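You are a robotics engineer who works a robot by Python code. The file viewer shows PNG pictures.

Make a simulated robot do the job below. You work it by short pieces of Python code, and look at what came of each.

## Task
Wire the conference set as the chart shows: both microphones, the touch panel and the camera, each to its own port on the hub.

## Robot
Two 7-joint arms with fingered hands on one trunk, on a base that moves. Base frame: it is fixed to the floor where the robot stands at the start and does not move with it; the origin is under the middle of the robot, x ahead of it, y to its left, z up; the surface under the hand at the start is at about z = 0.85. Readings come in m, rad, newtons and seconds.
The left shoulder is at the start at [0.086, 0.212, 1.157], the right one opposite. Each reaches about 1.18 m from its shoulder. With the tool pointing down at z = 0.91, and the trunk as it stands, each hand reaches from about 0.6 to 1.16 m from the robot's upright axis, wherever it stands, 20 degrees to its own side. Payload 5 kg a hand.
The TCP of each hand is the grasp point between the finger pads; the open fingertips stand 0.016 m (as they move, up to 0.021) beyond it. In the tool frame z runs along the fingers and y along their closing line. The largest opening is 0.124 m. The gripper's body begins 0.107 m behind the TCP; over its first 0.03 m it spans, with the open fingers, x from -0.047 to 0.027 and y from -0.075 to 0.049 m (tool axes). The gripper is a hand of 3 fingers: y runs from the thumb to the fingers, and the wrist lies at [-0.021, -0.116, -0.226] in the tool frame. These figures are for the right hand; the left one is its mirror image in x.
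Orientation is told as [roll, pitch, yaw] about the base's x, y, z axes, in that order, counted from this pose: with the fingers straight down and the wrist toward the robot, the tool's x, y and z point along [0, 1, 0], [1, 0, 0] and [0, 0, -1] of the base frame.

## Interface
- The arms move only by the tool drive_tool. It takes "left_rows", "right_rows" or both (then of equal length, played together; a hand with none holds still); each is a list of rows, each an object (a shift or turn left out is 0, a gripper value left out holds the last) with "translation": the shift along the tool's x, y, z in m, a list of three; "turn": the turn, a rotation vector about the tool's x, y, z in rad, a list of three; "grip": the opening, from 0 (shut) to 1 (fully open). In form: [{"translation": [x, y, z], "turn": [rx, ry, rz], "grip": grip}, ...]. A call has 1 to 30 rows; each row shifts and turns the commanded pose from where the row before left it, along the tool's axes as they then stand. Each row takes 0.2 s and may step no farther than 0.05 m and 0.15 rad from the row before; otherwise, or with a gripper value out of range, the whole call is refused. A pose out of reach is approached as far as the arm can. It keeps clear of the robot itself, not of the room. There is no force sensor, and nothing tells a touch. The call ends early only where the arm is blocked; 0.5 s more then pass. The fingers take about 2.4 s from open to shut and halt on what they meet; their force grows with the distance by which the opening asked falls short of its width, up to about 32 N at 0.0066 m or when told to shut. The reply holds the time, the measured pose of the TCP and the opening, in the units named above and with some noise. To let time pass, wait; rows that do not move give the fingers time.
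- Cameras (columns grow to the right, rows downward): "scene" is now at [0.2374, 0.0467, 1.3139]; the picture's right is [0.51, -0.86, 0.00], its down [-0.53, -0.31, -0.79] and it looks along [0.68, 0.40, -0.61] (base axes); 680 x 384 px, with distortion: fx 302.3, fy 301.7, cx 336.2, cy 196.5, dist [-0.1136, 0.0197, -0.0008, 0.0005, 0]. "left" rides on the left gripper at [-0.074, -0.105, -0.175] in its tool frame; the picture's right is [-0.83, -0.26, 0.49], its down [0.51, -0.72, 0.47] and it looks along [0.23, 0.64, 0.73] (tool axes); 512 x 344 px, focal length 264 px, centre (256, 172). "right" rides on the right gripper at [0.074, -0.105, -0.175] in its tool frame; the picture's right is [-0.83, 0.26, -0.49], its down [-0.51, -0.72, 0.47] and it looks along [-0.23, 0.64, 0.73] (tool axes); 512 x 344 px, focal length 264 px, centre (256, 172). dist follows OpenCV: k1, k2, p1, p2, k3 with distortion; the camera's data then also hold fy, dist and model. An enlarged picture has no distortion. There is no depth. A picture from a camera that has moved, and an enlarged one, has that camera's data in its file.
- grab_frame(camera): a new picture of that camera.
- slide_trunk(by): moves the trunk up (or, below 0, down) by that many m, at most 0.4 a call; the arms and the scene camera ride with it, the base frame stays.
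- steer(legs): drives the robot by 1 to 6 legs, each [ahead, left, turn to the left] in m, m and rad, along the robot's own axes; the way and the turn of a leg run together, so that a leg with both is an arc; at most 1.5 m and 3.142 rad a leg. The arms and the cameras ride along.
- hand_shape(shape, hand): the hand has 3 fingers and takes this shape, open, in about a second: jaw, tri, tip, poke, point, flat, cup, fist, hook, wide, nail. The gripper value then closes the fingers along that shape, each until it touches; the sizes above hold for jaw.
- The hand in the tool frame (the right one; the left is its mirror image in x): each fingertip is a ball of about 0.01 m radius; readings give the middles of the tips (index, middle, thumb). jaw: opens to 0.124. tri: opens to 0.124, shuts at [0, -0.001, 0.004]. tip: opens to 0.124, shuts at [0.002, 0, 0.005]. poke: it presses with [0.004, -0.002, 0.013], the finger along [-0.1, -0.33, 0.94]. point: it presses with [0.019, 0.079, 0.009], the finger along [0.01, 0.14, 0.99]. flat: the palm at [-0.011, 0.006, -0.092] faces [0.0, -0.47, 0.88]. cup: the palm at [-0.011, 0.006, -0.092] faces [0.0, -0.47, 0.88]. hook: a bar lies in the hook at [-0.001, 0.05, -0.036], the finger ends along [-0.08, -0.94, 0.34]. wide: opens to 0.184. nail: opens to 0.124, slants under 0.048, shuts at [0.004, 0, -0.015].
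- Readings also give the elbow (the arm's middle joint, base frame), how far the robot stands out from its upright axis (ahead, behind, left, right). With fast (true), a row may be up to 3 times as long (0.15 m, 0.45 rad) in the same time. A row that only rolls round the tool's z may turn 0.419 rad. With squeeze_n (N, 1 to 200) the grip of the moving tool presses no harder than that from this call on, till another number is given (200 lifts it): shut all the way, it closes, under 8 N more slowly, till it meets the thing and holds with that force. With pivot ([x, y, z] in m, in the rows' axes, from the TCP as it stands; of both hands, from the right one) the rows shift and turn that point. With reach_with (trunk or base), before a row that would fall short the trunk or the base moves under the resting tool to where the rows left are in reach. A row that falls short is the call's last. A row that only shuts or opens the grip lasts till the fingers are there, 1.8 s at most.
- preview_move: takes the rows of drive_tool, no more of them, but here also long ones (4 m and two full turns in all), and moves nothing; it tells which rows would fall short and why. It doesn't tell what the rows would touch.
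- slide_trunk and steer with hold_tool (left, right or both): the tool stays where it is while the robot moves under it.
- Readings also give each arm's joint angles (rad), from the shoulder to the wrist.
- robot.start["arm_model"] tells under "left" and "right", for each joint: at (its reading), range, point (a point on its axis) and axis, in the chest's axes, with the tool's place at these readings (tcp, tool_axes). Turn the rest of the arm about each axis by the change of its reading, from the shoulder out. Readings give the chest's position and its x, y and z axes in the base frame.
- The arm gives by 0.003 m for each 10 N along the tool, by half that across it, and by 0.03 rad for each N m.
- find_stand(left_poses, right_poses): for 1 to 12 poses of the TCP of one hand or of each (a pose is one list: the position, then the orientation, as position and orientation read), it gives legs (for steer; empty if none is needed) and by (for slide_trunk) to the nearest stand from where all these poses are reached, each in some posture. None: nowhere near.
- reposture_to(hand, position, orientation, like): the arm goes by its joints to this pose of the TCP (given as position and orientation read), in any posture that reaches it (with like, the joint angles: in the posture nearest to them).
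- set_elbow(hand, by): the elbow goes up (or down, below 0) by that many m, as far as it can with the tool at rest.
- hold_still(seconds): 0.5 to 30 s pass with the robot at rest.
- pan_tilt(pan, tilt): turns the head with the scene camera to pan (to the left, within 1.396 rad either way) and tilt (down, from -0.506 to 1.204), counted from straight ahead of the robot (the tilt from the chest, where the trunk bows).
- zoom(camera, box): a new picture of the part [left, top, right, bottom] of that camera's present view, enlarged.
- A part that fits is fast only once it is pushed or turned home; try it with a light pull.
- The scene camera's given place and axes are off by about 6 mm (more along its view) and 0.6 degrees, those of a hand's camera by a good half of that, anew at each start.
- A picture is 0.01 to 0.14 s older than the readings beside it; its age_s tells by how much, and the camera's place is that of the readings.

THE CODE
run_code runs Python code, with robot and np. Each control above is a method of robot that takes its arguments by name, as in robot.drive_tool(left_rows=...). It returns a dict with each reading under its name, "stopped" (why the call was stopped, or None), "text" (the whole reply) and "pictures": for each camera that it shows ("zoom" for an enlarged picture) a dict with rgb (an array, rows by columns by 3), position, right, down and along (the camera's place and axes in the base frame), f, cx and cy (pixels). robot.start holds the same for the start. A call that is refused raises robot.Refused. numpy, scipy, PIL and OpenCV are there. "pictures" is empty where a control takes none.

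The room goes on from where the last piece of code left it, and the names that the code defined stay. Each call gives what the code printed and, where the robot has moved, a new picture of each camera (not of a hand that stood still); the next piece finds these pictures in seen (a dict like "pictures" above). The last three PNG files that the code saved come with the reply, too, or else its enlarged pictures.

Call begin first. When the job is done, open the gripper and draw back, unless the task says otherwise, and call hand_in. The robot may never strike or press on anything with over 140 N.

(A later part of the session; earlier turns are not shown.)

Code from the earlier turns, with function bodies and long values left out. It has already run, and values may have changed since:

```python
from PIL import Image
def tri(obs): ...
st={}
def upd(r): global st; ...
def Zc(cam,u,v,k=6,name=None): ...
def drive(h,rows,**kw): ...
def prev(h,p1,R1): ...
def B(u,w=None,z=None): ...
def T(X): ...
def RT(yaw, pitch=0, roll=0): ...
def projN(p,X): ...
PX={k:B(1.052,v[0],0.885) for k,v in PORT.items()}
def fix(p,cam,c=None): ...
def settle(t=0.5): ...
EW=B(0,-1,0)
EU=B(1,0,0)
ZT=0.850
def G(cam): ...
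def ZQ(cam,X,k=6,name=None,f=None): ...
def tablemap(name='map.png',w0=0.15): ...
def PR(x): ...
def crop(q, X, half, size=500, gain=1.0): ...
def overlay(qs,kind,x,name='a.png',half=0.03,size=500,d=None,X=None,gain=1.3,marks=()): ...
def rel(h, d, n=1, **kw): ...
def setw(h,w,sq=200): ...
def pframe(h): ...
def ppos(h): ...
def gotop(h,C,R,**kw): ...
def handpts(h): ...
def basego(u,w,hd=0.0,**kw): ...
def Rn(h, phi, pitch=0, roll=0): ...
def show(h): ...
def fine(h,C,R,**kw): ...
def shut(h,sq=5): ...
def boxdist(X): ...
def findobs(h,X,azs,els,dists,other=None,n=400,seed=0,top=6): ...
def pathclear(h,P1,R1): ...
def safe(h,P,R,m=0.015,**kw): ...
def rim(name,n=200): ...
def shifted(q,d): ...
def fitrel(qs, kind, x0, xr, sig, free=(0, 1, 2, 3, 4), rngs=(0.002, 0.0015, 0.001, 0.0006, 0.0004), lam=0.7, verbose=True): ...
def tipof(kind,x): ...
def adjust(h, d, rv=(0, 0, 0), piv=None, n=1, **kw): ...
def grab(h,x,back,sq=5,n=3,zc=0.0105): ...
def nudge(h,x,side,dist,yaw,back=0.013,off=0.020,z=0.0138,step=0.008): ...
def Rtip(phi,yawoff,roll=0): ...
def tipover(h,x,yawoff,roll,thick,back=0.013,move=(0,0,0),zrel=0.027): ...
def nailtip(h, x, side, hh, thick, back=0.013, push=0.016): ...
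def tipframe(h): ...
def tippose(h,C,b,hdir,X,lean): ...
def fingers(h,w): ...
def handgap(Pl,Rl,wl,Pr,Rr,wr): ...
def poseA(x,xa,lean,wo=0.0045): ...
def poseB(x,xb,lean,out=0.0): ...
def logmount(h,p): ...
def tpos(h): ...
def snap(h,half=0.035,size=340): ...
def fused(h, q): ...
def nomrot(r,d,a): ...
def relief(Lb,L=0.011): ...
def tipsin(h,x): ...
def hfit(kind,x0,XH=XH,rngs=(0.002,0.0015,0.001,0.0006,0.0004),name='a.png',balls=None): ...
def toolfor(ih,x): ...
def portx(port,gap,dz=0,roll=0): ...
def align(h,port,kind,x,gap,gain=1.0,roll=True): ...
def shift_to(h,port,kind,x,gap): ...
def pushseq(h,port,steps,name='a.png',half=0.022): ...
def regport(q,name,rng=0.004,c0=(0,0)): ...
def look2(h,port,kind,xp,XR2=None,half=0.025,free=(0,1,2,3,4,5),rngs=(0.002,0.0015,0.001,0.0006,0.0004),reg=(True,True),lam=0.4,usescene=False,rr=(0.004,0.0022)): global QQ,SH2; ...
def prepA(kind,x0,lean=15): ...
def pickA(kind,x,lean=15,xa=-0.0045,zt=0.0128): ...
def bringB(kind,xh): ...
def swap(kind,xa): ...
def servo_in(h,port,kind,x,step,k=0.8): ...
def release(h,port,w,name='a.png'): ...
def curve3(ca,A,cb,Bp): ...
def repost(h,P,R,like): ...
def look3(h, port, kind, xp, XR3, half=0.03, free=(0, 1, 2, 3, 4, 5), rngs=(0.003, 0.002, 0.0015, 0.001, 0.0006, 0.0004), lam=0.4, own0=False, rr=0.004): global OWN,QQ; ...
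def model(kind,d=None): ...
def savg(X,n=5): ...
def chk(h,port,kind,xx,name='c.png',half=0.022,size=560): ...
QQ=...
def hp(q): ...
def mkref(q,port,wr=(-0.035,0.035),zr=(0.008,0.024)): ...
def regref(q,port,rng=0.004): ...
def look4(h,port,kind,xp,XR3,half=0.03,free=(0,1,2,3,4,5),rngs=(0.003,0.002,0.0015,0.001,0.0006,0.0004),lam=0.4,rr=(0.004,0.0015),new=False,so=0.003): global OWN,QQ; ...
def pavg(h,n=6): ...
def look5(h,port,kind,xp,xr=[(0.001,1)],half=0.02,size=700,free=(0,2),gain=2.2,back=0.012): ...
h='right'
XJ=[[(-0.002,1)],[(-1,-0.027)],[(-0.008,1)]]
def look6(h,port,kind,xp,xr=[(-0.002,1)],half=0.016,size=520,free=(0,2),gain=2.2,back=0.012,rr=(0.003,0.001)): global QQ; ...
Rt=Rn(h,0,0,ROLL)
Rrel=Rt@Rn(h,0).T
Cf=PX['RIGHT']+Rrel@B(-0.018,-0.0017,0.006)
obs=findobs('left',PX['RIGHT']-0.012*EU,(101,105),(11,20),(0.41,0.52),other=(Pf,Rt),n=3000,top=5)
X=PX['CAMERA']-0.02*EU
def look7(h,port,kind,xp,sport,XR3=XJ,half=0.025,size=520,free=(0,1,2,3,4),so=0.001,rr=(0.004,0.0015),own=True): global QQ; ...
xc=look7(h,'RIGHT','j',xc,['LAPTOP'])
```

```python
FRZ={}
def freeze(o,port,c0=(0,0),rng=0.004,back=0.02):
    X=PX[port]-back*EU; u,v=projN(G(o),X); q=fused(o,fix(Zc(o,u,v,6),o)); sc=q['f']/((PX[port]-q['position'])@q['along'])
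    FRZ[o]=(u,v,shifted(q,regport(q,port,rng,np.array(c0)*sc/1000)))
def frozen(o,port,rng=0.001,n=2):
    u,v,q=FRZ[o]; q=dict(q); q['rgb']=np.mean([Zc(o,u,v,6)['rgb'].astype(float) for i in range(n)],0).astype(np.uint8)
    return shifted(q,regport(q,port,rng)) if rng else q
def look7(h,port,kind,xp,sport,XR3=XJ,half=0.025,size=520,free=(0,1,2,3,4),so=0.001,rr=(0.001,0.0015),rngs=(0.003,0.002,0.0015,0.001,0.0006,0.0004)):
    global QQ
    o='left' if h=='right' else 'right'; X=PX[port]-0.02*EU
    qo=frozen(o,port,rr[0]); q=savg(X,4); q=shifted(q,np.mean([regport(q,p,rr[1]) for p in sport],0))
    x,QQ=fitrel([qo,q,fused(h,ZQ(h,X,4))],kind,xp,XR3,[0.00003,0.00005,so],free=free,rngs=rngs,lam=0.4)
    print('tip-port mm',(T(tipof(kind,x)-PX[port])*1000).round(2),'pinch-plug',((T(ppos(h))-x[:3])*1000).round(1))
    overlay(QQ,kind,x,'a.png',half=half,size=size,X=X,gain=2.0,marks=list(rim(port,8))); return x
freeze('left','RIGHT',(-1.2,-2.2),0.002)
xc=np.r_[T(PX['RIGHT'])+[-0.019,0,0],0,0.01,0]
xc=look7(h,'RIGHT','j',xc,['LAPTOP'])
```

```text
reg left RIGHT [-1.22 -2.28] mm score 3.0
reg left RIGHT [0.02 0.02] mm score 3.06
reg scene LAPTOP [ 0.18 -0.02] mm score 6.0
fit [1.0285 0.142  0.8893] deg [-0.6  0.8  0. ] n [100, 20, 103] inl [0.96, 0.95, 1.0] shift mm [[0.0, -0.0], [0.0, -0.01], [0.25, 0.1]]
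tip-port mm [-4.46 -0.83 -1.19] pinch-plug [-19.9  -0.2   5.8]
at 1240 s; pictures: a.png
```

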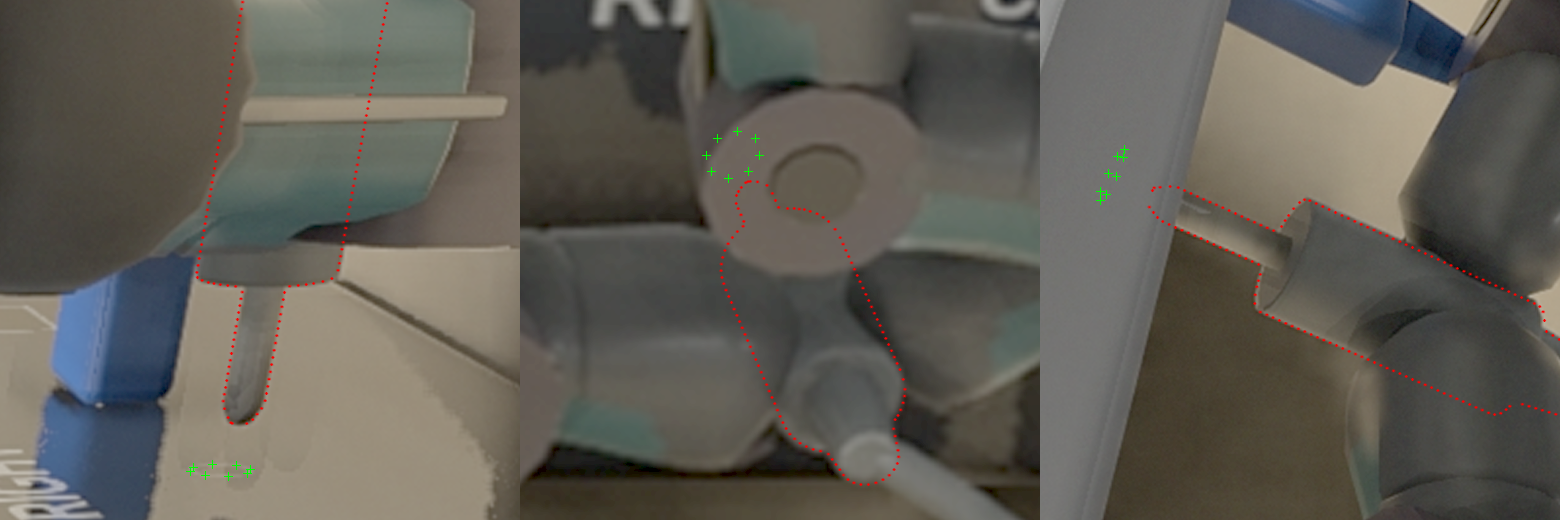

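```python
xc=shift_to(h,'RIGHT','j',xc,0.0025)
xc=look7(h,'RIGHT','j',xc,['LAPTOP'],XR3=[[(-0.002,1)],[(-1,-0.027)],[(-0.02,0.007)]],rr=(0.0007,0.0015))
```

```text
reg left RIGHT [-0.06 -0.11] mm score 1.75
reg scene LAPTOP [ 0.37 -0.02] mm score 6.0
fit [1.0301 0.1432 0.8904] deg [-0.7  0.8  0. ] n [100, 19, 130] inl [1.0, 0.84, 0.9] shift mm [[0.0, -0.0], [0.0, -0.0], [-0.17, 0.07]]
tip-port mm [-2.85  0.4  -0.17] pinch-plug [-19.6  -0.3   5.5]
at 1241 s; pictures: scene, a.png
```

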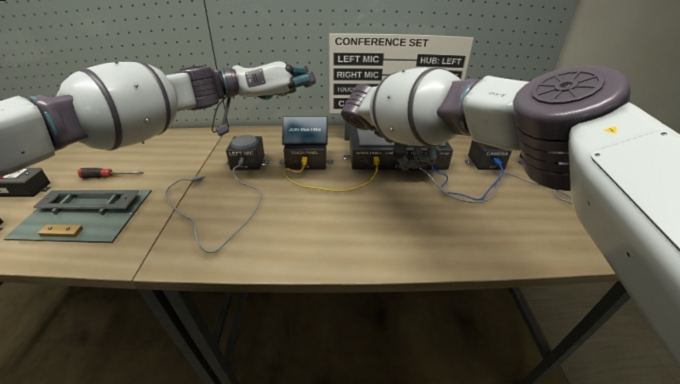

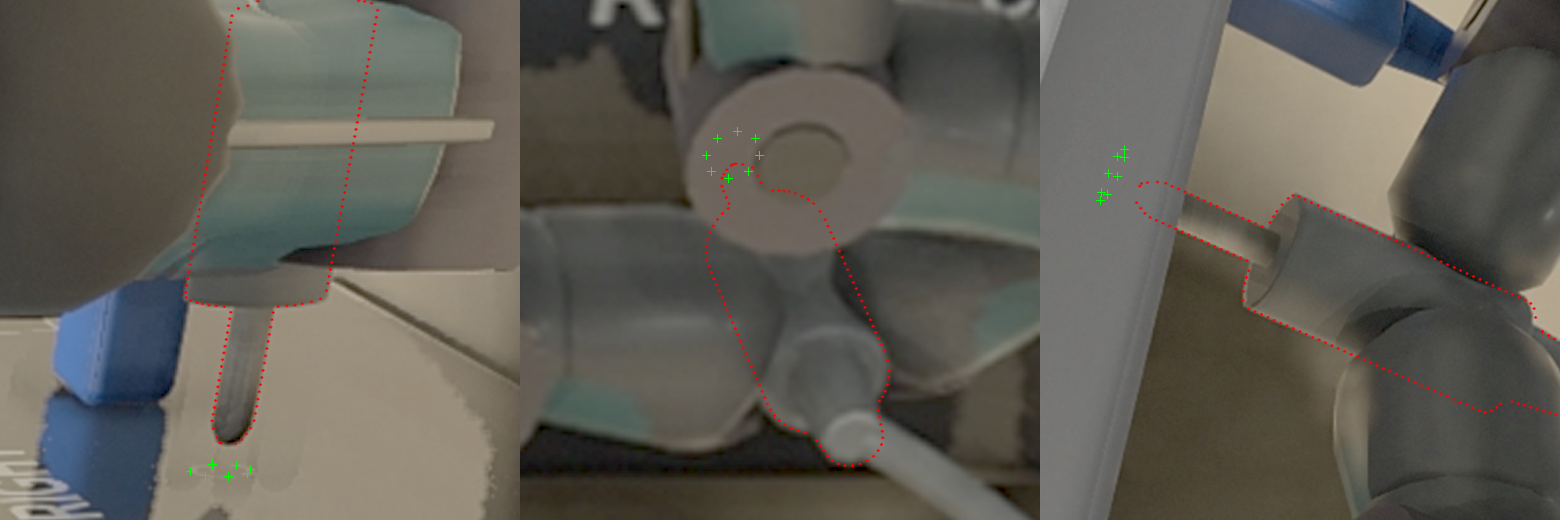

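```python
adjust(h,[0.002,-0.0003,0.0001],n=2)
pushseq(h,'RIGHT',[0,0.002,0.002,0.003],half=0.018)
```

```text
0 [1.011  0.1439 0.896 ] 0.0029 [0.006, 0.0105, -0.0131] [0.0037, -0.0148, -0.0152]
0.002 [1.0119 0.1425 0.8955] 0.0029 [0.006, 0.0105, -0.0131] [0.0037, -0.0148, -0.0152]
0.002 [1.0147 0.1425 0.8954] 0.0031 [0.006, 0.0105, -0.0131] [0.0026, -0.0151, -0.0165]
0.003 [1.0173 0.1427 0.8959] 0.0031 [0.006, 0.0105, -0.0131] [0.0026, -0.0151, -0.0165]
at 1246 s; pictures: scene, right, a.png
```

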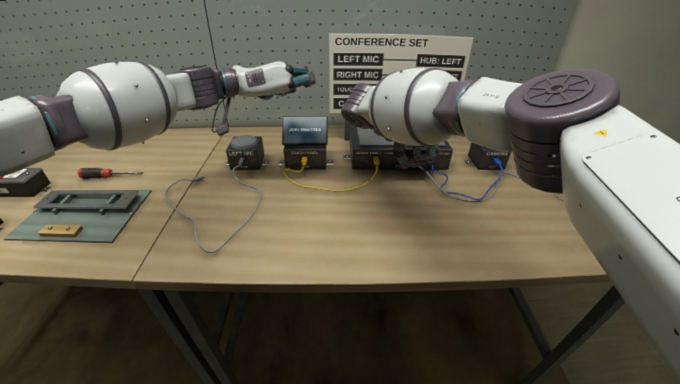

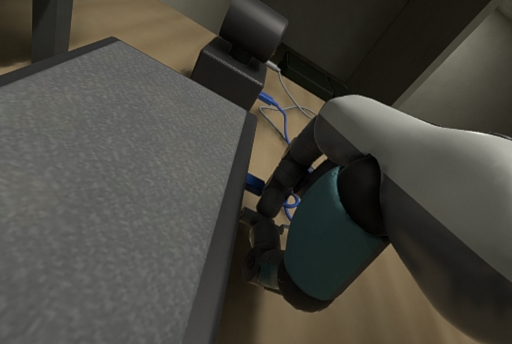

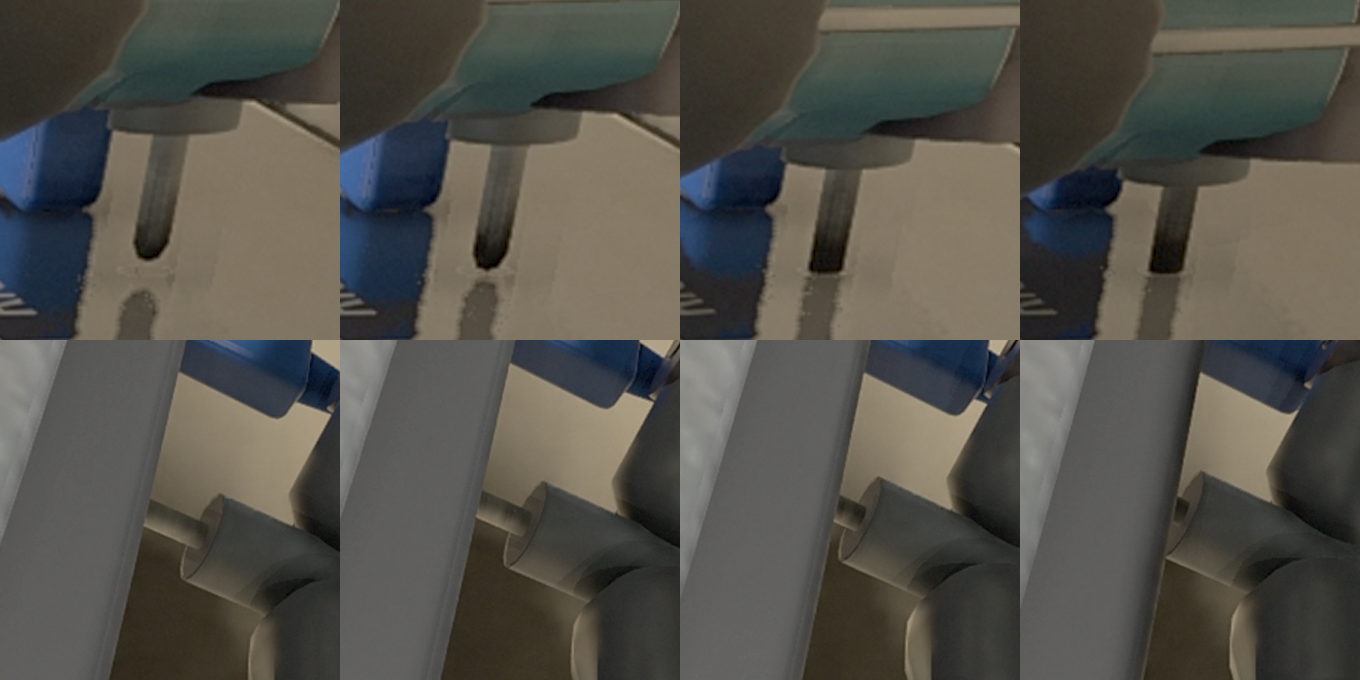

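```python
drive(h,[{'grip':0.0}],squeeze_n=15)
pushseq(h,'RIGHT',[0.003,0.003,0.003,0.002,0.002],half=0.018)
```

```text
0.003 [1.0211 0.1424 0.8944] 0.0027 [0.006, 0.0105, -0.0131] [0.0029, -0.0141, -0.0169]
0.003 [1.0231 0.1433 0.8966] 0.0027 [0.006, 0.0105, -0.0131] [0.0029, -0.0141, -0.0169]
0.003 [1.0241 0.1421 0.897 ] 0.0024 [0.006, 0.0105, -0.0131] [0.0029, -0.0141, -0.0169]
0.002 [1.0277 0.1426 0.8971] 0.0024 [0.006, 0.0105, -0.0131] [0.0029, -0.0141, -0.0169]
0.002 [1.0287 0.1425 0.8963] 0.0024 [0.006, 0.0105, -0.0131] [0.0029, -0.0141, -0.0169]
at 1254 s; pictures: scene, right, a.png
```

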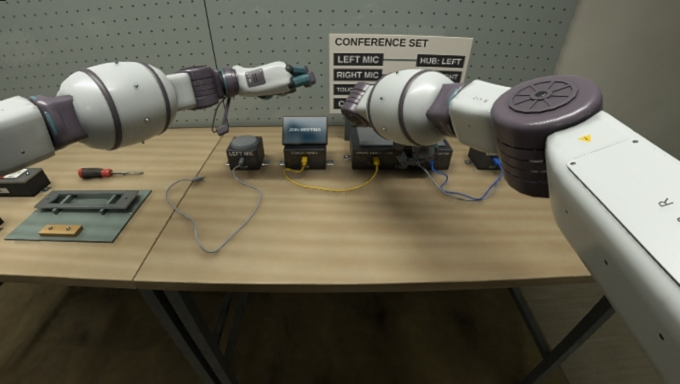

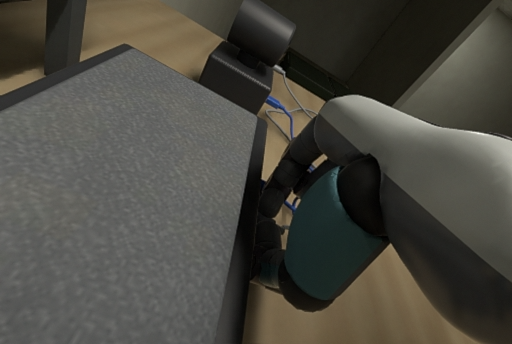

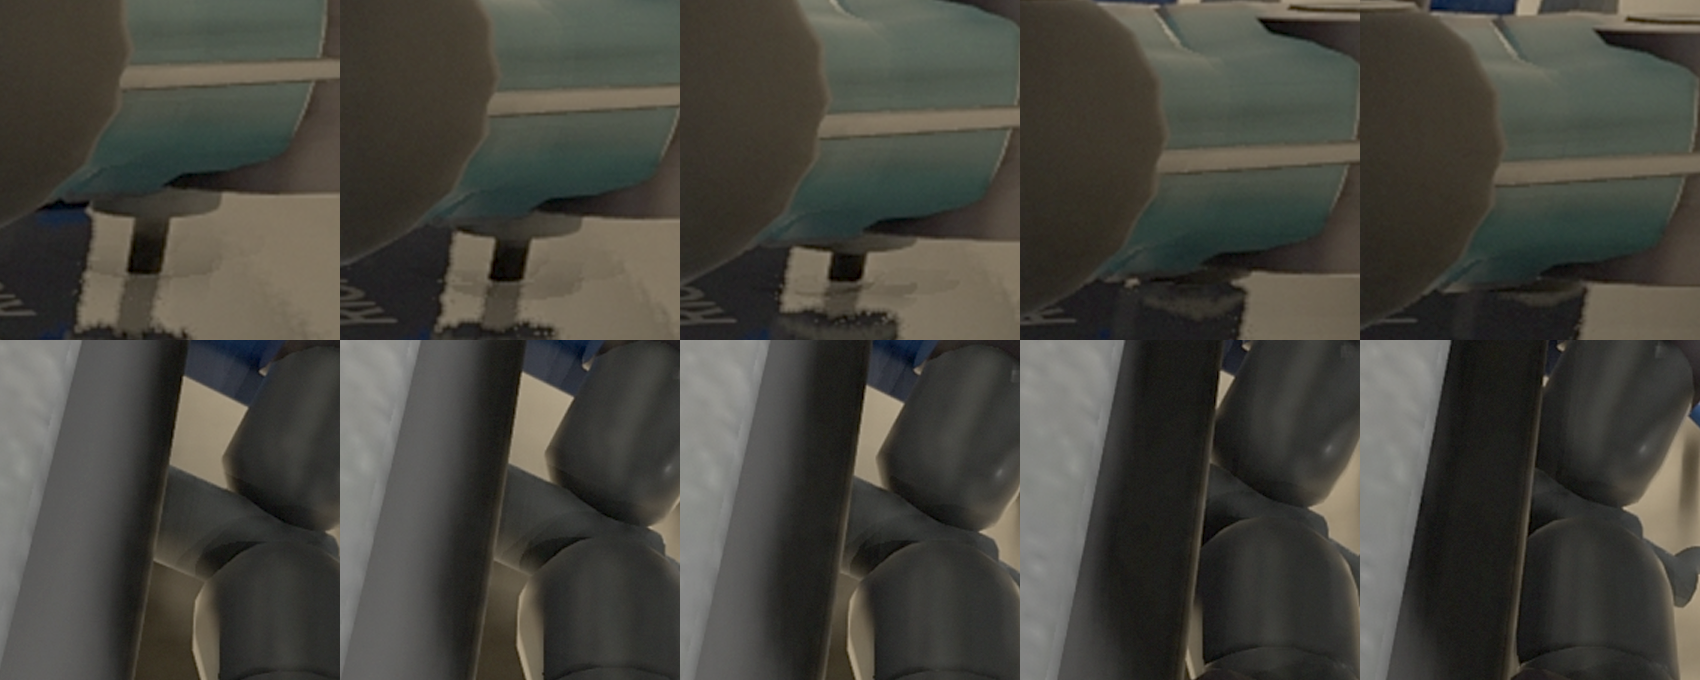

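```python
pushseq(h,'RIGHT',[0.002,-0.004,-0.002],half=0.018,name='b.png')
setw(h,0.015); show(h); drive(h,[{'translation':[0,0,-0.007]}]*4); settle()
X=PX['RIGHT']-0.012*EU+0.012*-EW
Image.fromarray(np.hstack([crop(ZQ('left',X,6),X,0.025,550,1.7)['rgb'],crop(savg(X,3),X,0.04,550,1.9)['rgb']])).save('a.png')
```

```text
0.002 [1.0292 0.1427 0.8962] 0.0024 [0.006, 0.0105, -0.0131] [0.002, -0.0138, -0.0168]
-0.004 [1.0283 0.1425 0.8963] 0.0024 [0.006, 0.0105, -0.0131] [0.0034, -0.0151, -0.0168]
-0.002 [1.0272 0.1445 0.8941] 0.0023 [0.006, 0.0105, -0.0131] [0.0042, -0.0138, -0.0169]
width 0.0185
right pinch [1.0262 0.1438 0.8946] w 0.0185 q [2.192, 0.161, -2.056, 0.773, 1.187, -1.78, 2.21] elbow [0.613 0.123 1.175]
at 1264 s; pictures: scene, right, b.png, a.png
```

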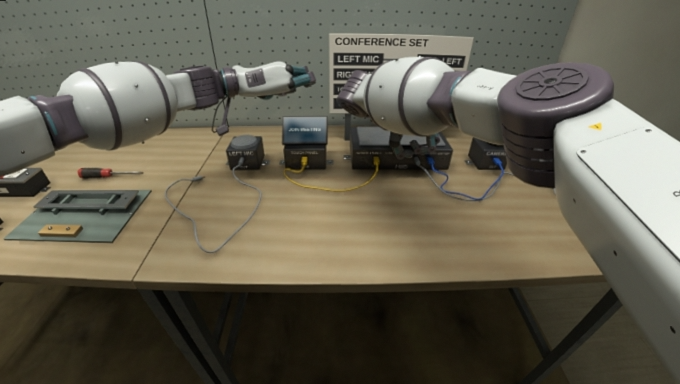

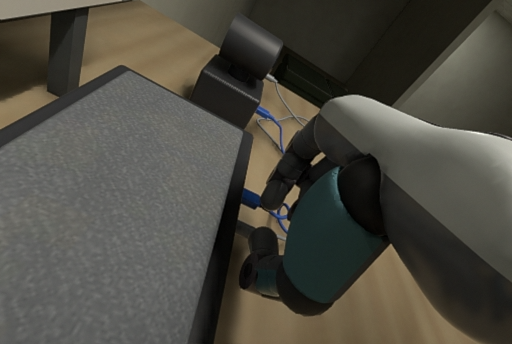

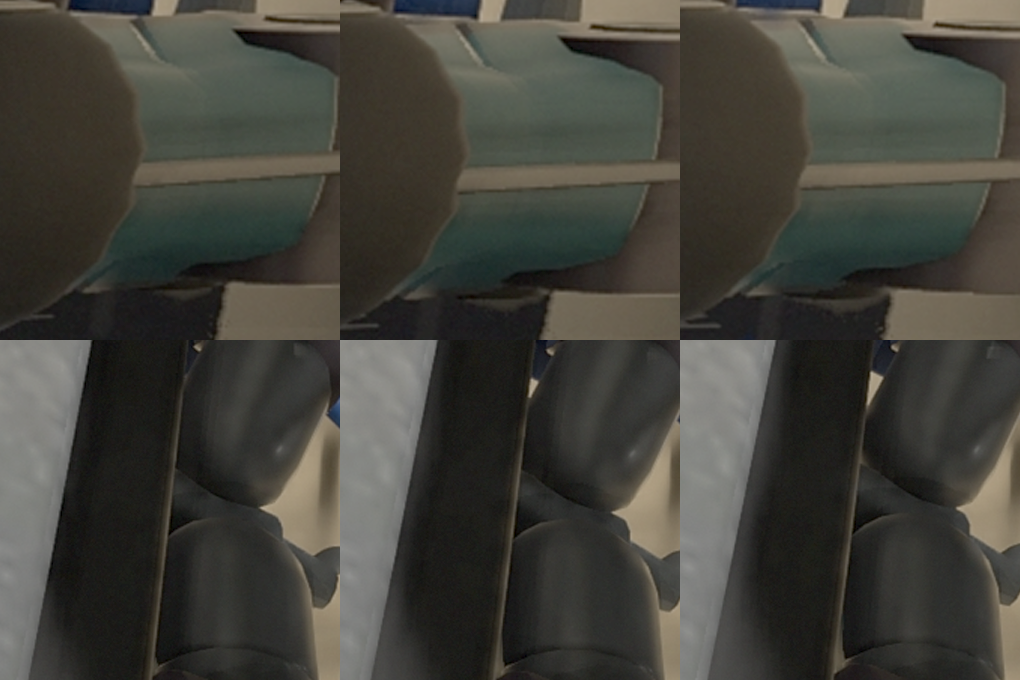

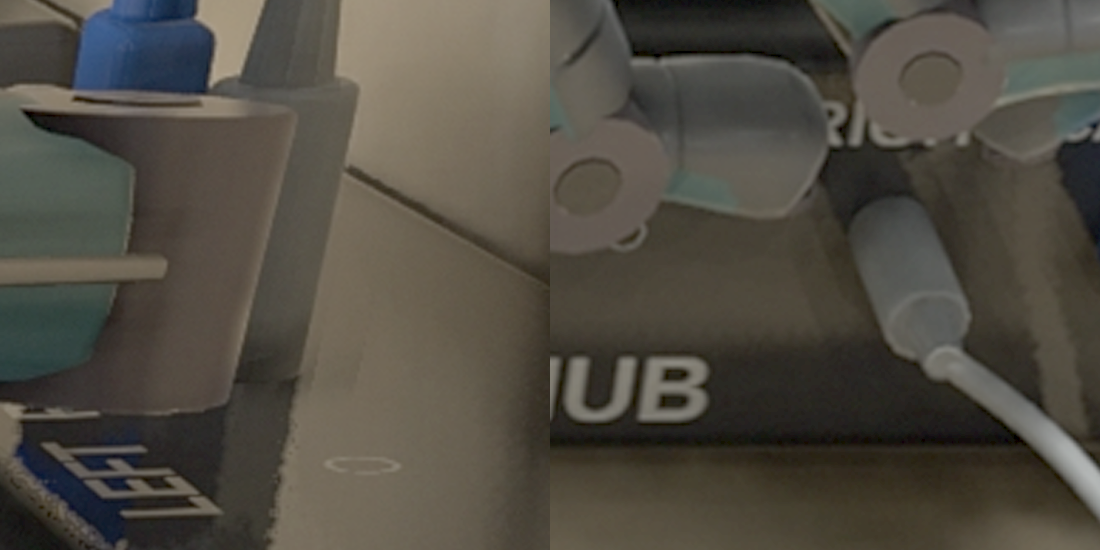

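```python
rel(h,[-0.01,-0.02,0.03],3); settle()
X=PX['RIGHT']-0.008*EU+0.015*-EW
Image.fromarray(crop(ZQ('left',X,6),X,0.022,550,1.7)['rgb']).save('a.png')
rel(h,[-0.06,-0.04,0.07],3)
rel('left',[-0.08,0.06,0.03],3)
safe('left',B(0.76,0.85,1.12),RT(0.3)); safe('right',B(0.78,0.02,1.10),RT(0)); show('left'); show('right')
m=tablemap('map.png',w0=0.45)
X=B(0.98,0.75,ZT+0.006)
Image.fromarray(np.hstack([crop(ZQ('scene',X,6),X,0.05,500,1.3)['rgb'],crop(ZQ('left',X,4),X,0.05,500,1.3)['rgb']])).save('b.png')
```

```text
left pinch [0.7614 0.8464 1.136 ] w 0.0275 q [2.613, 1.335, -1.71, 1.913, 1.288, -1.422, 0.876] elbow [0.273 1.053 1.222]
right pinch [0.7796 0.0254 1.1117] w 0.0185 q [2.627, 1.206, -1.803, 1.943, 1.381, -1.237, 0.766] elbow [ 0.315 -0.263  1.245]
at 1276 s; pictures: scene, right, left, a.png, map.png, b.png
```

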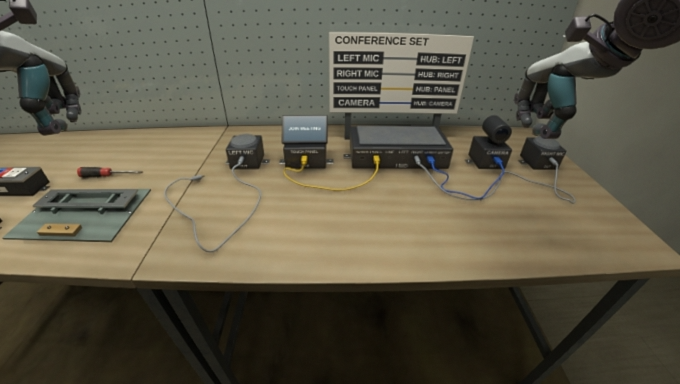

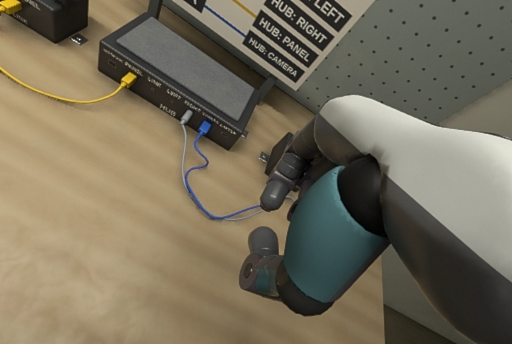

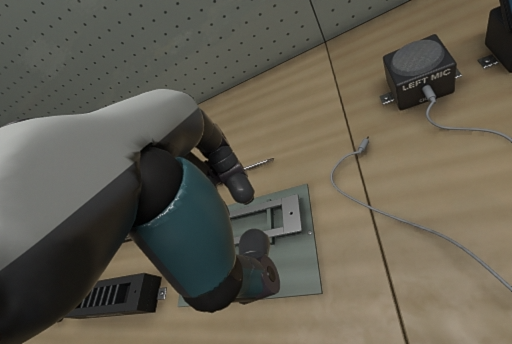

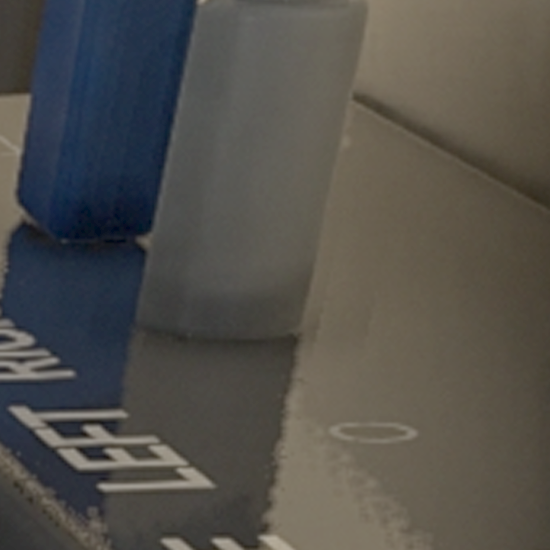

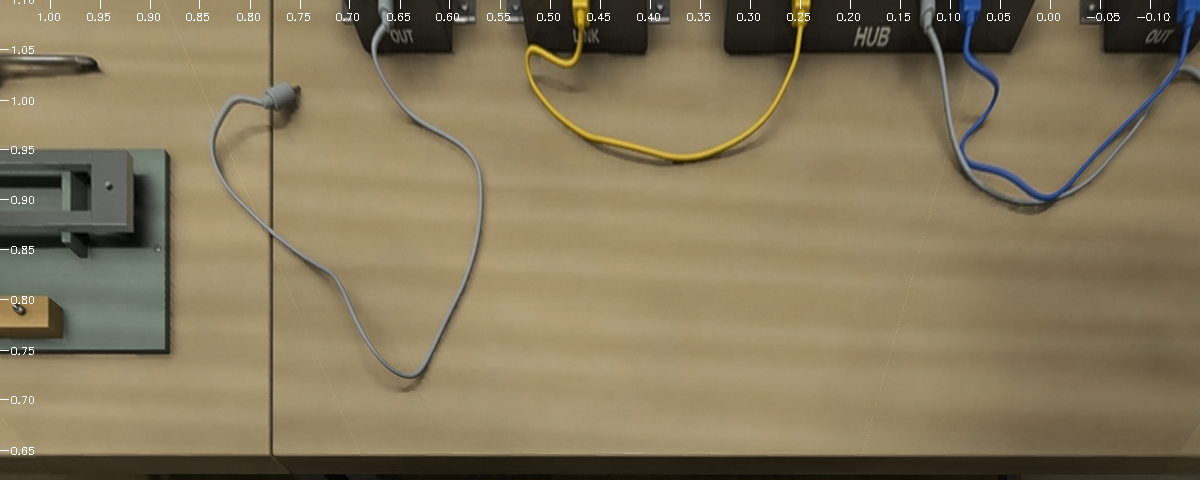

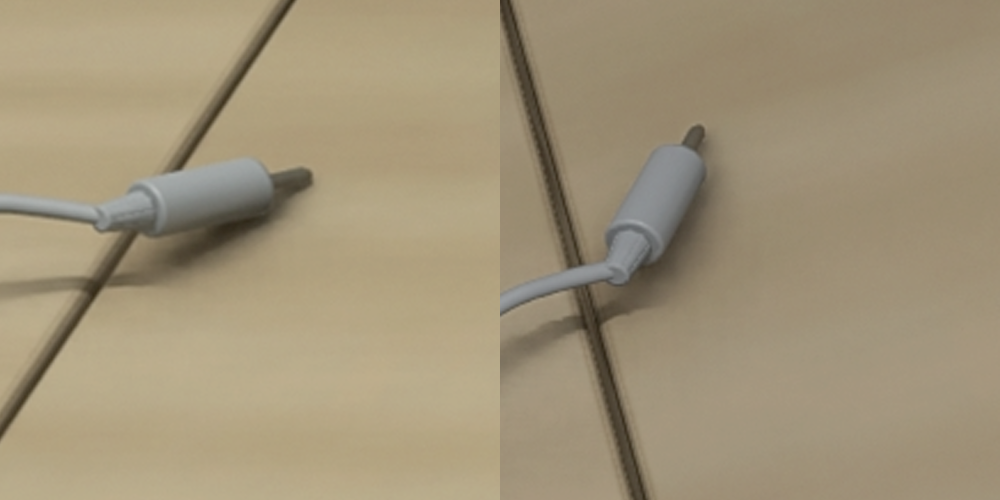

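```python
Q=[ZQ('scene',X,6),fused('left',ZQ('left',X,4))]
c0,c1=crop(Q[0],X,0.05,500),crop(Q[1],X,0.05,500)
tp,e1=tri([(c0,312,176),(c1,200,127)]); rr_,e2=tri([(c0,102,218),(c1,118,275)]); print(T(tp),e1,T(rr_),e2,np.linalg.norm(tp-rr_))
d_=T(tp-rr_); d_/=np.linalg.norm(d_)
x0=np.r_[T(tp)-0.014*d_,np.arctan2(d_[1],d_[0]),-np.arcsin(d_[2]),0]
xg,QQ=fitrel(Q,'j',x0,[[(-1,1)],[(-1,1)]],[0.0002,0.001],free=(0,1,2,3,4),rngs=(0.003,0.002,0.001,0.0006,0.0004),lam=0.15)
overlay(QQ,'j',xg,'a.png',half=0.035,size=450)
```

```text
[1.0182 0.7522 0.849 ] [0.0004250012307845857, 0.00042500123078439473] [0.9757 0.7745 0.8668] [0.00018231433220649378, 0.00018231433220638484] 0.051228229991842074
fit [1.0035 0.7574 0.8559] deg [-27.7  21.    0. ] n [184, 159] inl [0.76, 0.96] shift mm [[-0.05, 0.03], [0.77, -1.03]]
at 1276 s; pictures: a.png
```

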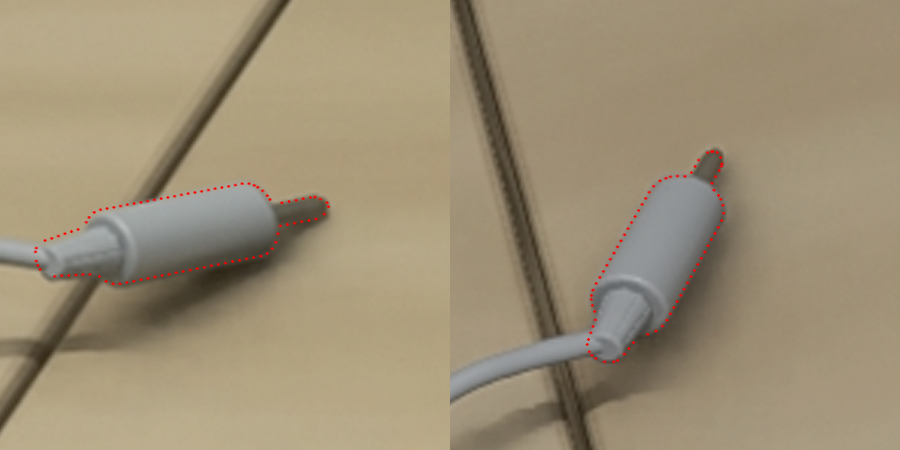

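```python
h='left'
basego(0.05,0.47)
if st[h+'_shape']!='nail': upd(robot.hand_shape(shape='nail',hand=h))
setw(h,0.021)
def gpose(x,back=0.018,up=0.0055):
    P,Rp=PR(x); return P-back*Rp[:,0]+up*Rp[:,2],Rn(h,x[3],x[4])
Cg,Rg=gpose(xg); print(T(Cg),[round(boxdist(Cg-Rg@pframe(h)[3]+Rg@a)-r,3) for a,r in handpts(h)])
Cv=Cg-0.017*PR(xg)[1][:,0]+B(0,0,0.055)
safe(h,Cv-Rg@pframe(h)[3],Rg); settle(); show(h)
X=B(xg[:3]); Q=[ZQ('scene',X,6),fused(h,ZQ(h,X,4))]
xg,QQ=fitrel(Q,'j',xg,[[(-1,1)],[(-1,1)]],[0.0005,0.0005],free=(0,1,2,3,4),rngs=(0.003,0.002,0.001,0.0006,0.0004),lam=0.15)
overlay(QQ,'j',xg,'a.png',half=0.035,size=450)
```

```text
base [0.0487 0.4718 0.002 ]
[0.9904 0.7644 0.8674] [np.float64(-0.02), np.float64(0.012), np.float64(0.012), np.float64(0.05), np.float64(0.022), np.float64(0.053), np.float64(0.049), np.float64(0.023)]
left pinch [0.9771 0.7724 0.9302] w 0.0221 q [2.257, 0.412, -1.901, 1.042, 1.127, -1.808, 1.567] elbow [0.585 0.842 1.198]
fit [1.0045 0.7576 0.8561] deg [-28.9  19.1   0. ] n [176, 265] inl [0.76, 0.94] shift mm [[-0.06, -0.02], [0.03, -0.16]]
at 1283 s; pictures: scene, right, left, a.png
```

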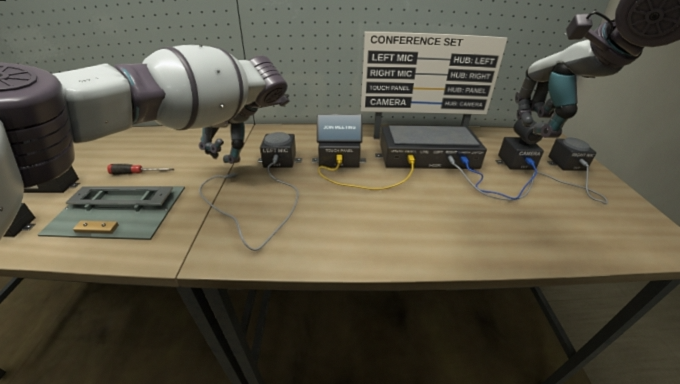

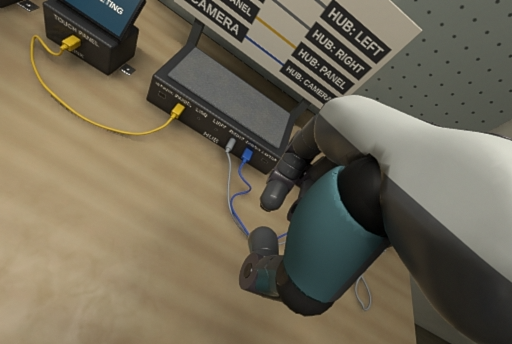

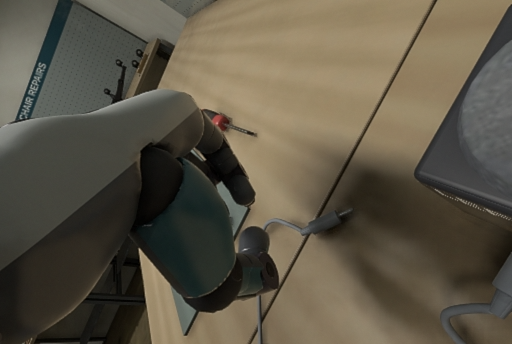

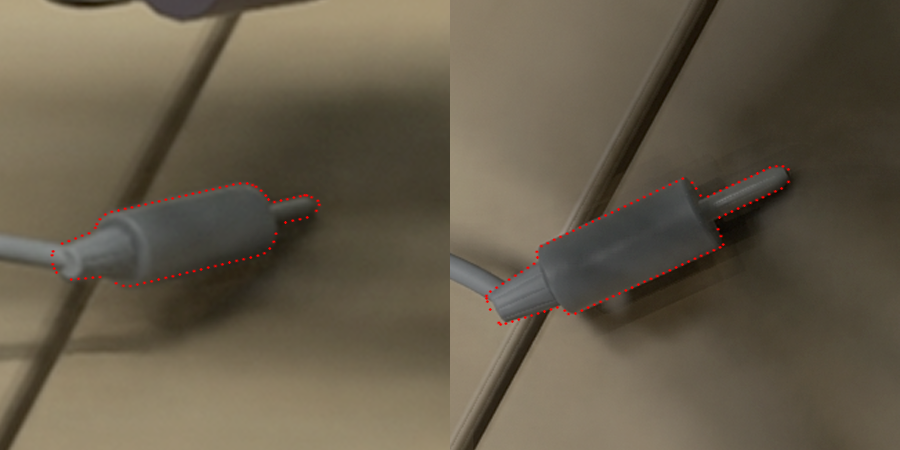

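```python
Cg,Rg=gpose(xg); up_=PR(xg)[1][:,2]
gotop(h,Cg+0.035*up_,Rg,step=0.015); fine(h,Cg+0.014*up_,Rg,step=0.01); fine(h,Cg,Rg,step=0.004); settle()
print(T(Cg),T(ppos(h))); z0=snap(h)
shut(h,5); z1=snap(h)
rel(h,[0,0,0.024],3); settle(); z2=snap(h); print(st[h+'_grip_width'])
drive(h,[{'grip':0.0}]*2,squeeze_n=10); settle(5); print(st[h+'_grip_width'],st[h+'_fingertips']); z3=snap(h)
Image.fromarray(np.hstack([z0,z1,z2,z3])).save('a.png')
```

```text
[0.9911 0.765  0.8672] [0.992  0.7641 0.8667]
shut [0.0054, 0.0047, 0.0047, 0.0047] [[-0.0063, 0.0106, -0.0146], [0.0132, -0.0038, -0.0699], [-0.0023, -0.0147, -0.0161]] 0.0167
0.0046
0.0036 [[-0.0073, 0.0107, -0.0143], [0.0128, -0.0035, -0.0707], [-0.0034, -0.0152, -0.0174]]
at 1301 s; pictures: scene, left, a.png
```

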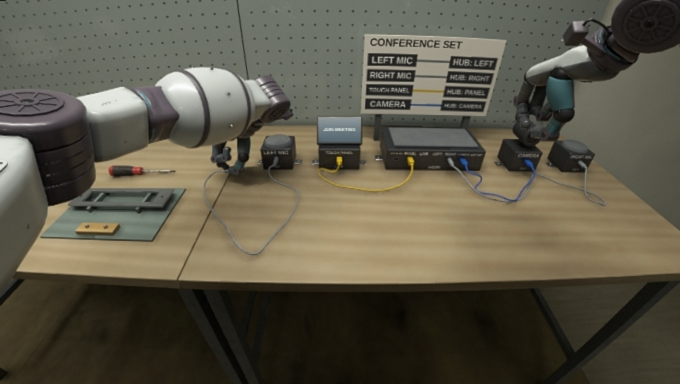

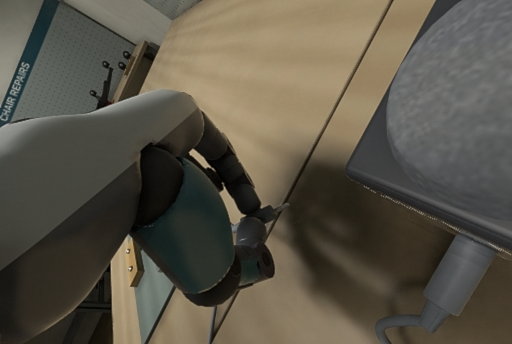

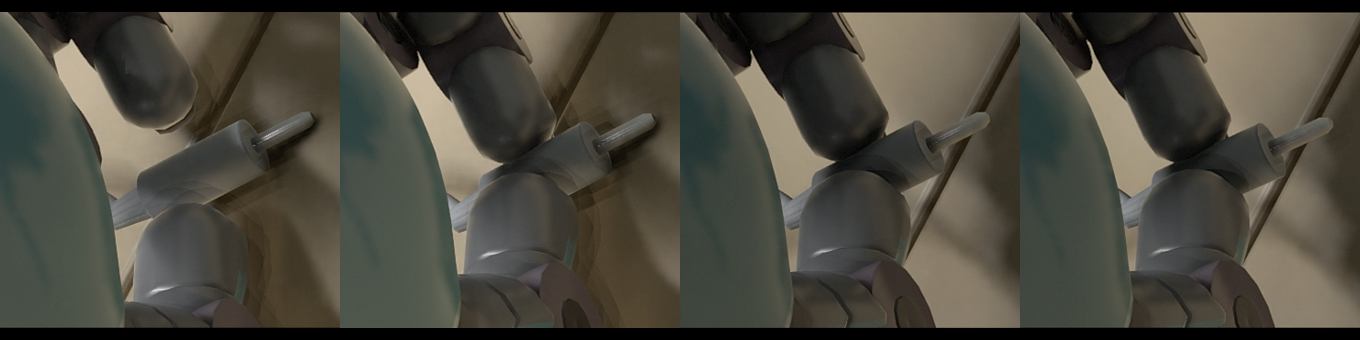

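```python
gotop(h,B(0.94,0.765,0.915),Rn(h,-0.4,0.1),step=0.015,astep=0.05)
gotop(h,B(0.84,0.70,0.925),Rn(h,-0.3),step=0.02,astep=0.05); show(h)
basego(0.05,0.21); show(h)
Image.fromarray(snap(h)).save('a.png')
```

```text
left pinch [0.8385 0.7012 0.9243] w 0.0036 q [2.325, 0.618, -1.932, 1.71, 1.215, -1.826, 2.372] elbow [0.536 0.933 1.236]
base [0.0501 0.2033 0.007 ]
left pinch [0.8399 0.4373 0.9244] w 0.0036 q [2.323, 0.616, -1.934, 1.709, 1.213, -1.826, 2.372] elbow [0.536 0.669 1.237]
at 1308 s; pictures: scene, right, left, a.png
```

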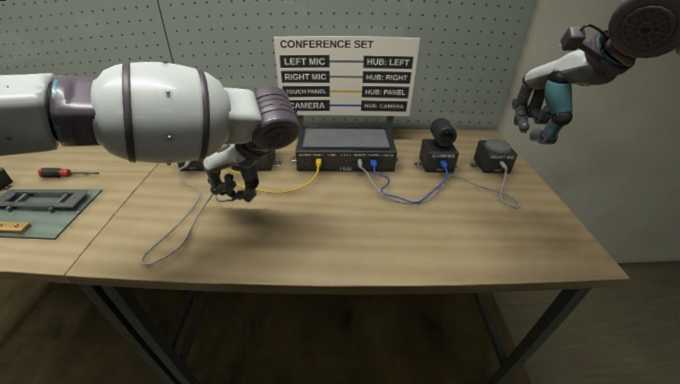

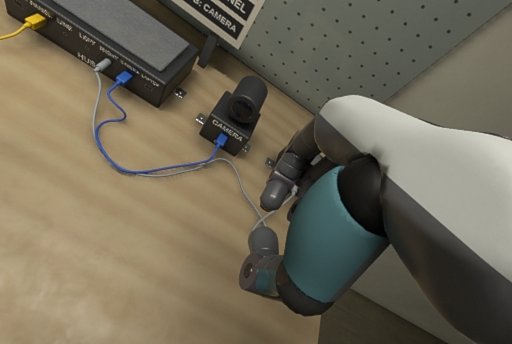

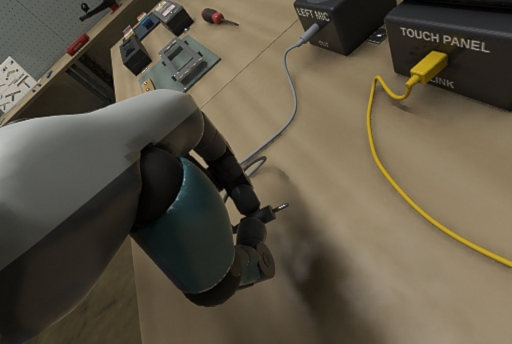

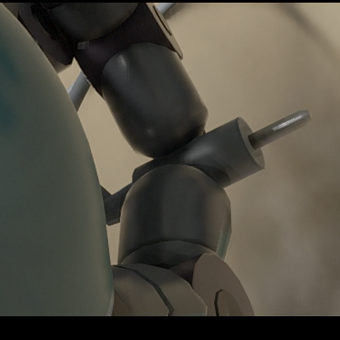

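```python
basego(0.055,-0.04); show(h)
ROLL=np.radians(-11)
Rt=Rn(h,0,0,ROLL); print(T(Rt[:,2]),T(Rt[:,1]))
Rrel=Rt@Rn(h,0).T
OFF=B(-0.018,0.0017,0.006)
Cf=PX['LEFT']+Rrel@OFF; Pf=Cf-Rt@pframe(h)[3]
print(T(Cf),[round(boxdist(Pf+Rt@a)-r,3) for a,r in handpts(h)],prev(h,Pf,Rt))
Image.fromarray(snap(h)).save('a.png')
```

```text
base [ 0.053  -0.0391 -0.001 ]
left pinch [0.8462 0.1853 0.924 ] w 0.0036 q [2.323, 0.618, -1.932, 1.709, 1.213, -1.826, 2.372] elbow [0.543 0.418 1.235]
[-0.003  -0.1338 -0.991 ] [-0.0524  0.9897 -0.1335]
[1.0289 0.1845 0.8959] [np.float64(0.002), np.float64(-0.004), np.float64(-0.002), np.float64(0.01), np.float64(0.027), np.float64(0.088), np.float64(0.105), np.float64(0.061)] every row is in reach
left fingertips at the last pose, as now bent (base frame): [[0.921, 0.5, 0.893], [0.906, 0.487, 0.951], [0.927, 0.475, 0.898]]
at 1311 s; pictures: scene, right, left, a.png
```

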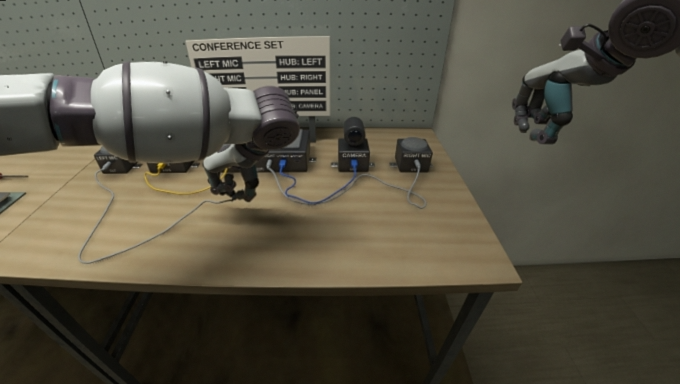

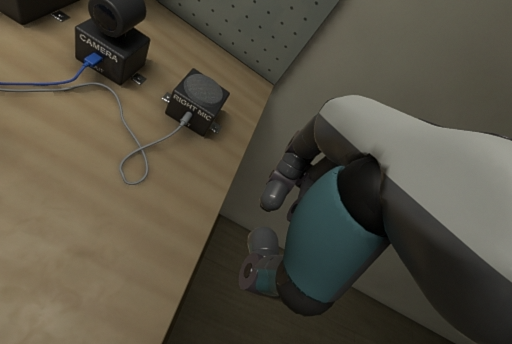

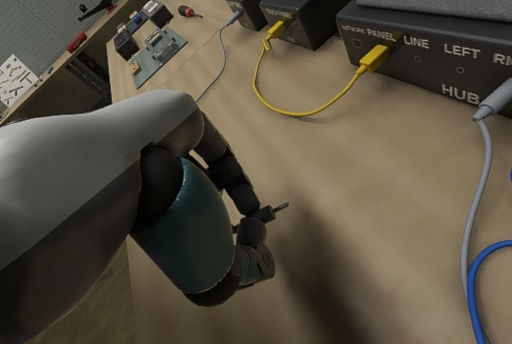

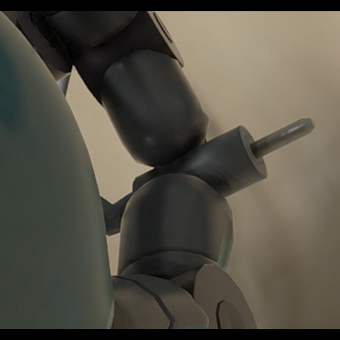

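```python
gotop(h,Cf+B(-0.07,0,0.012),Rt,step=0.015,astep=0.05); settle(); show(h)
obs=findobs('right',PX['LEFT']-0.012*EU,(-105,-101),(19,25),(0.36,0.48),other=(Pf,Rt),n=3000,top=6)
print([pathclear('right',*o_) for o_ in obs])
Image.fromarray(snap(h)).save('a.png')
```

```text
left pinch [0.9579 0.185  0.9086] w 0.0041 q [2.22, 0.468, -1.812, 1.19, 1.351, -1.775, 2.316] elbow [0.581 0.355 1.196]
(np.float64(-103.0), np.float64(20.0), 0.41, array([189., 274.]), -1.45, np.float64(0.076), np.float64(0.087)) [0.931 0.009 0.968] [ 2.39  0.48 -2.09  1.34  2.86 -0.86  3.  ] 0.125
(np.float64(-103.0), np.float64(22.0), 0.42, array([196., 276.]), -1.27, np.float64(0.071), np.float64(0.08)) [0.935 0.009 0.977] [ 2.48  0.41 -2.23  1.3  -0.11  0.9  -0.1 ] 0.128
(np.float64(-102.0), np.float64(21.0), 0.4, array([190., 263.]), -1.36, np.float64(0.067), np.float64(0.067)) [0.944 0.023 0.982] [ 2.46  0.39 -2.23  1.26 -0.03  0.91 -0.13] 0.117
(np.float64(-104.0), np.float64(21.0), 0.41, array([212., 268.]), -1.08, np.float64(0.061), np.float64(0.068)) [0.946 0.014 0.979] [ 2.46  0.38 -2.23  1.25 -0.05  0.91  0.07] 0.121
(np.float64(-102.0), np.float64(23.0), 0.43, array([182., 268.]), -1.39, np.float64(0.073), np.float64(0.075)) [0.934 0.001 0.998] [ 2.49  0.42 -2.23  1.28 -0.06  0.96 -0.13] 0.138
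(np.float64(-104.0), np.float64(24.0), 0.42, array([203., 266.]), -1.23, np.float64(0.071), np.float64(0.068)) [0.94  0.013 0.99 ] [ 2.5   0.4  -2.24  1.3  -0.1   0.88  0.03] 0.14
[(np.float64(0.076), np.float64(0.084)), (np.float64(0.071), np.float64(0.074)), (np.float64(0.067), np.float64(0.063)), (np.float64(0.061), np.float64(0.061)), (np.float64(0.073), np.float64(0.069)), (np.float64(0.071), np.float64(0.061))]
at 1314 s; pictures: scene, left, a.png
```

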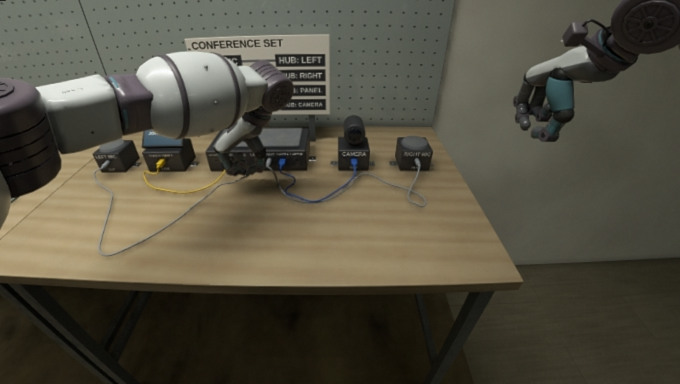

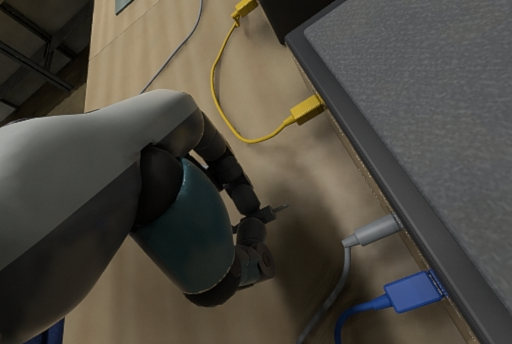

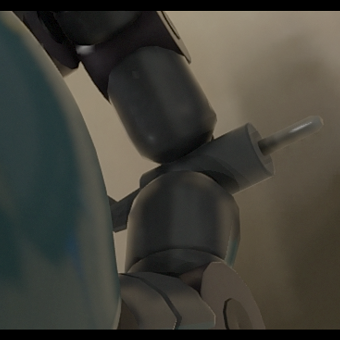

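```python
safe('right',*obs[1]); settle()
gotop(h,Cf+B(-0.045,0,0.006),Rt,step=0.012); settle()
freeze('right','LEFT')
fine(h,Cf+B(-0.014-0.012,0,0),Rt,step=0.006); settle(); show(h)
xc=np.r_[T(ppos(h)-Rrel@OFF),0,0,0]
X=PX['LEFT']-0.02*EU
overlay([frozen('right','LEFT'),savg(X,3),fused(h,ZQ(h,X,4))],'j',xc,'a.png',half=0.03,size=500,X=X,gain=1.8,marks=list(rim('LEFT',8)))
X=PX['LEFT']-0.02*EU
Image.fromarray(np.hstack([crop(ZQ('scene',X,4),X,0.1,700,2.0)['rgb'],crop(ZQ('right',X,3),X,0.07,700,1.9)['rgb']])).save('b.png')
```

```text
reg right LEFT [ 1.33 -2.48] mm score 5.83
left pinch [1.0022 0.1865 0.8954] w 0.0041 q [2.201, 0.368, -1.833, 0.967, 1.363, -1.726, 2.208] elbow [0.602 0.312 1.185]
reg right LEFT [ 0.05 -0.  ] mm score 4.6
at 1325 s; pictures: scene, right, left, a.png, b.png
```

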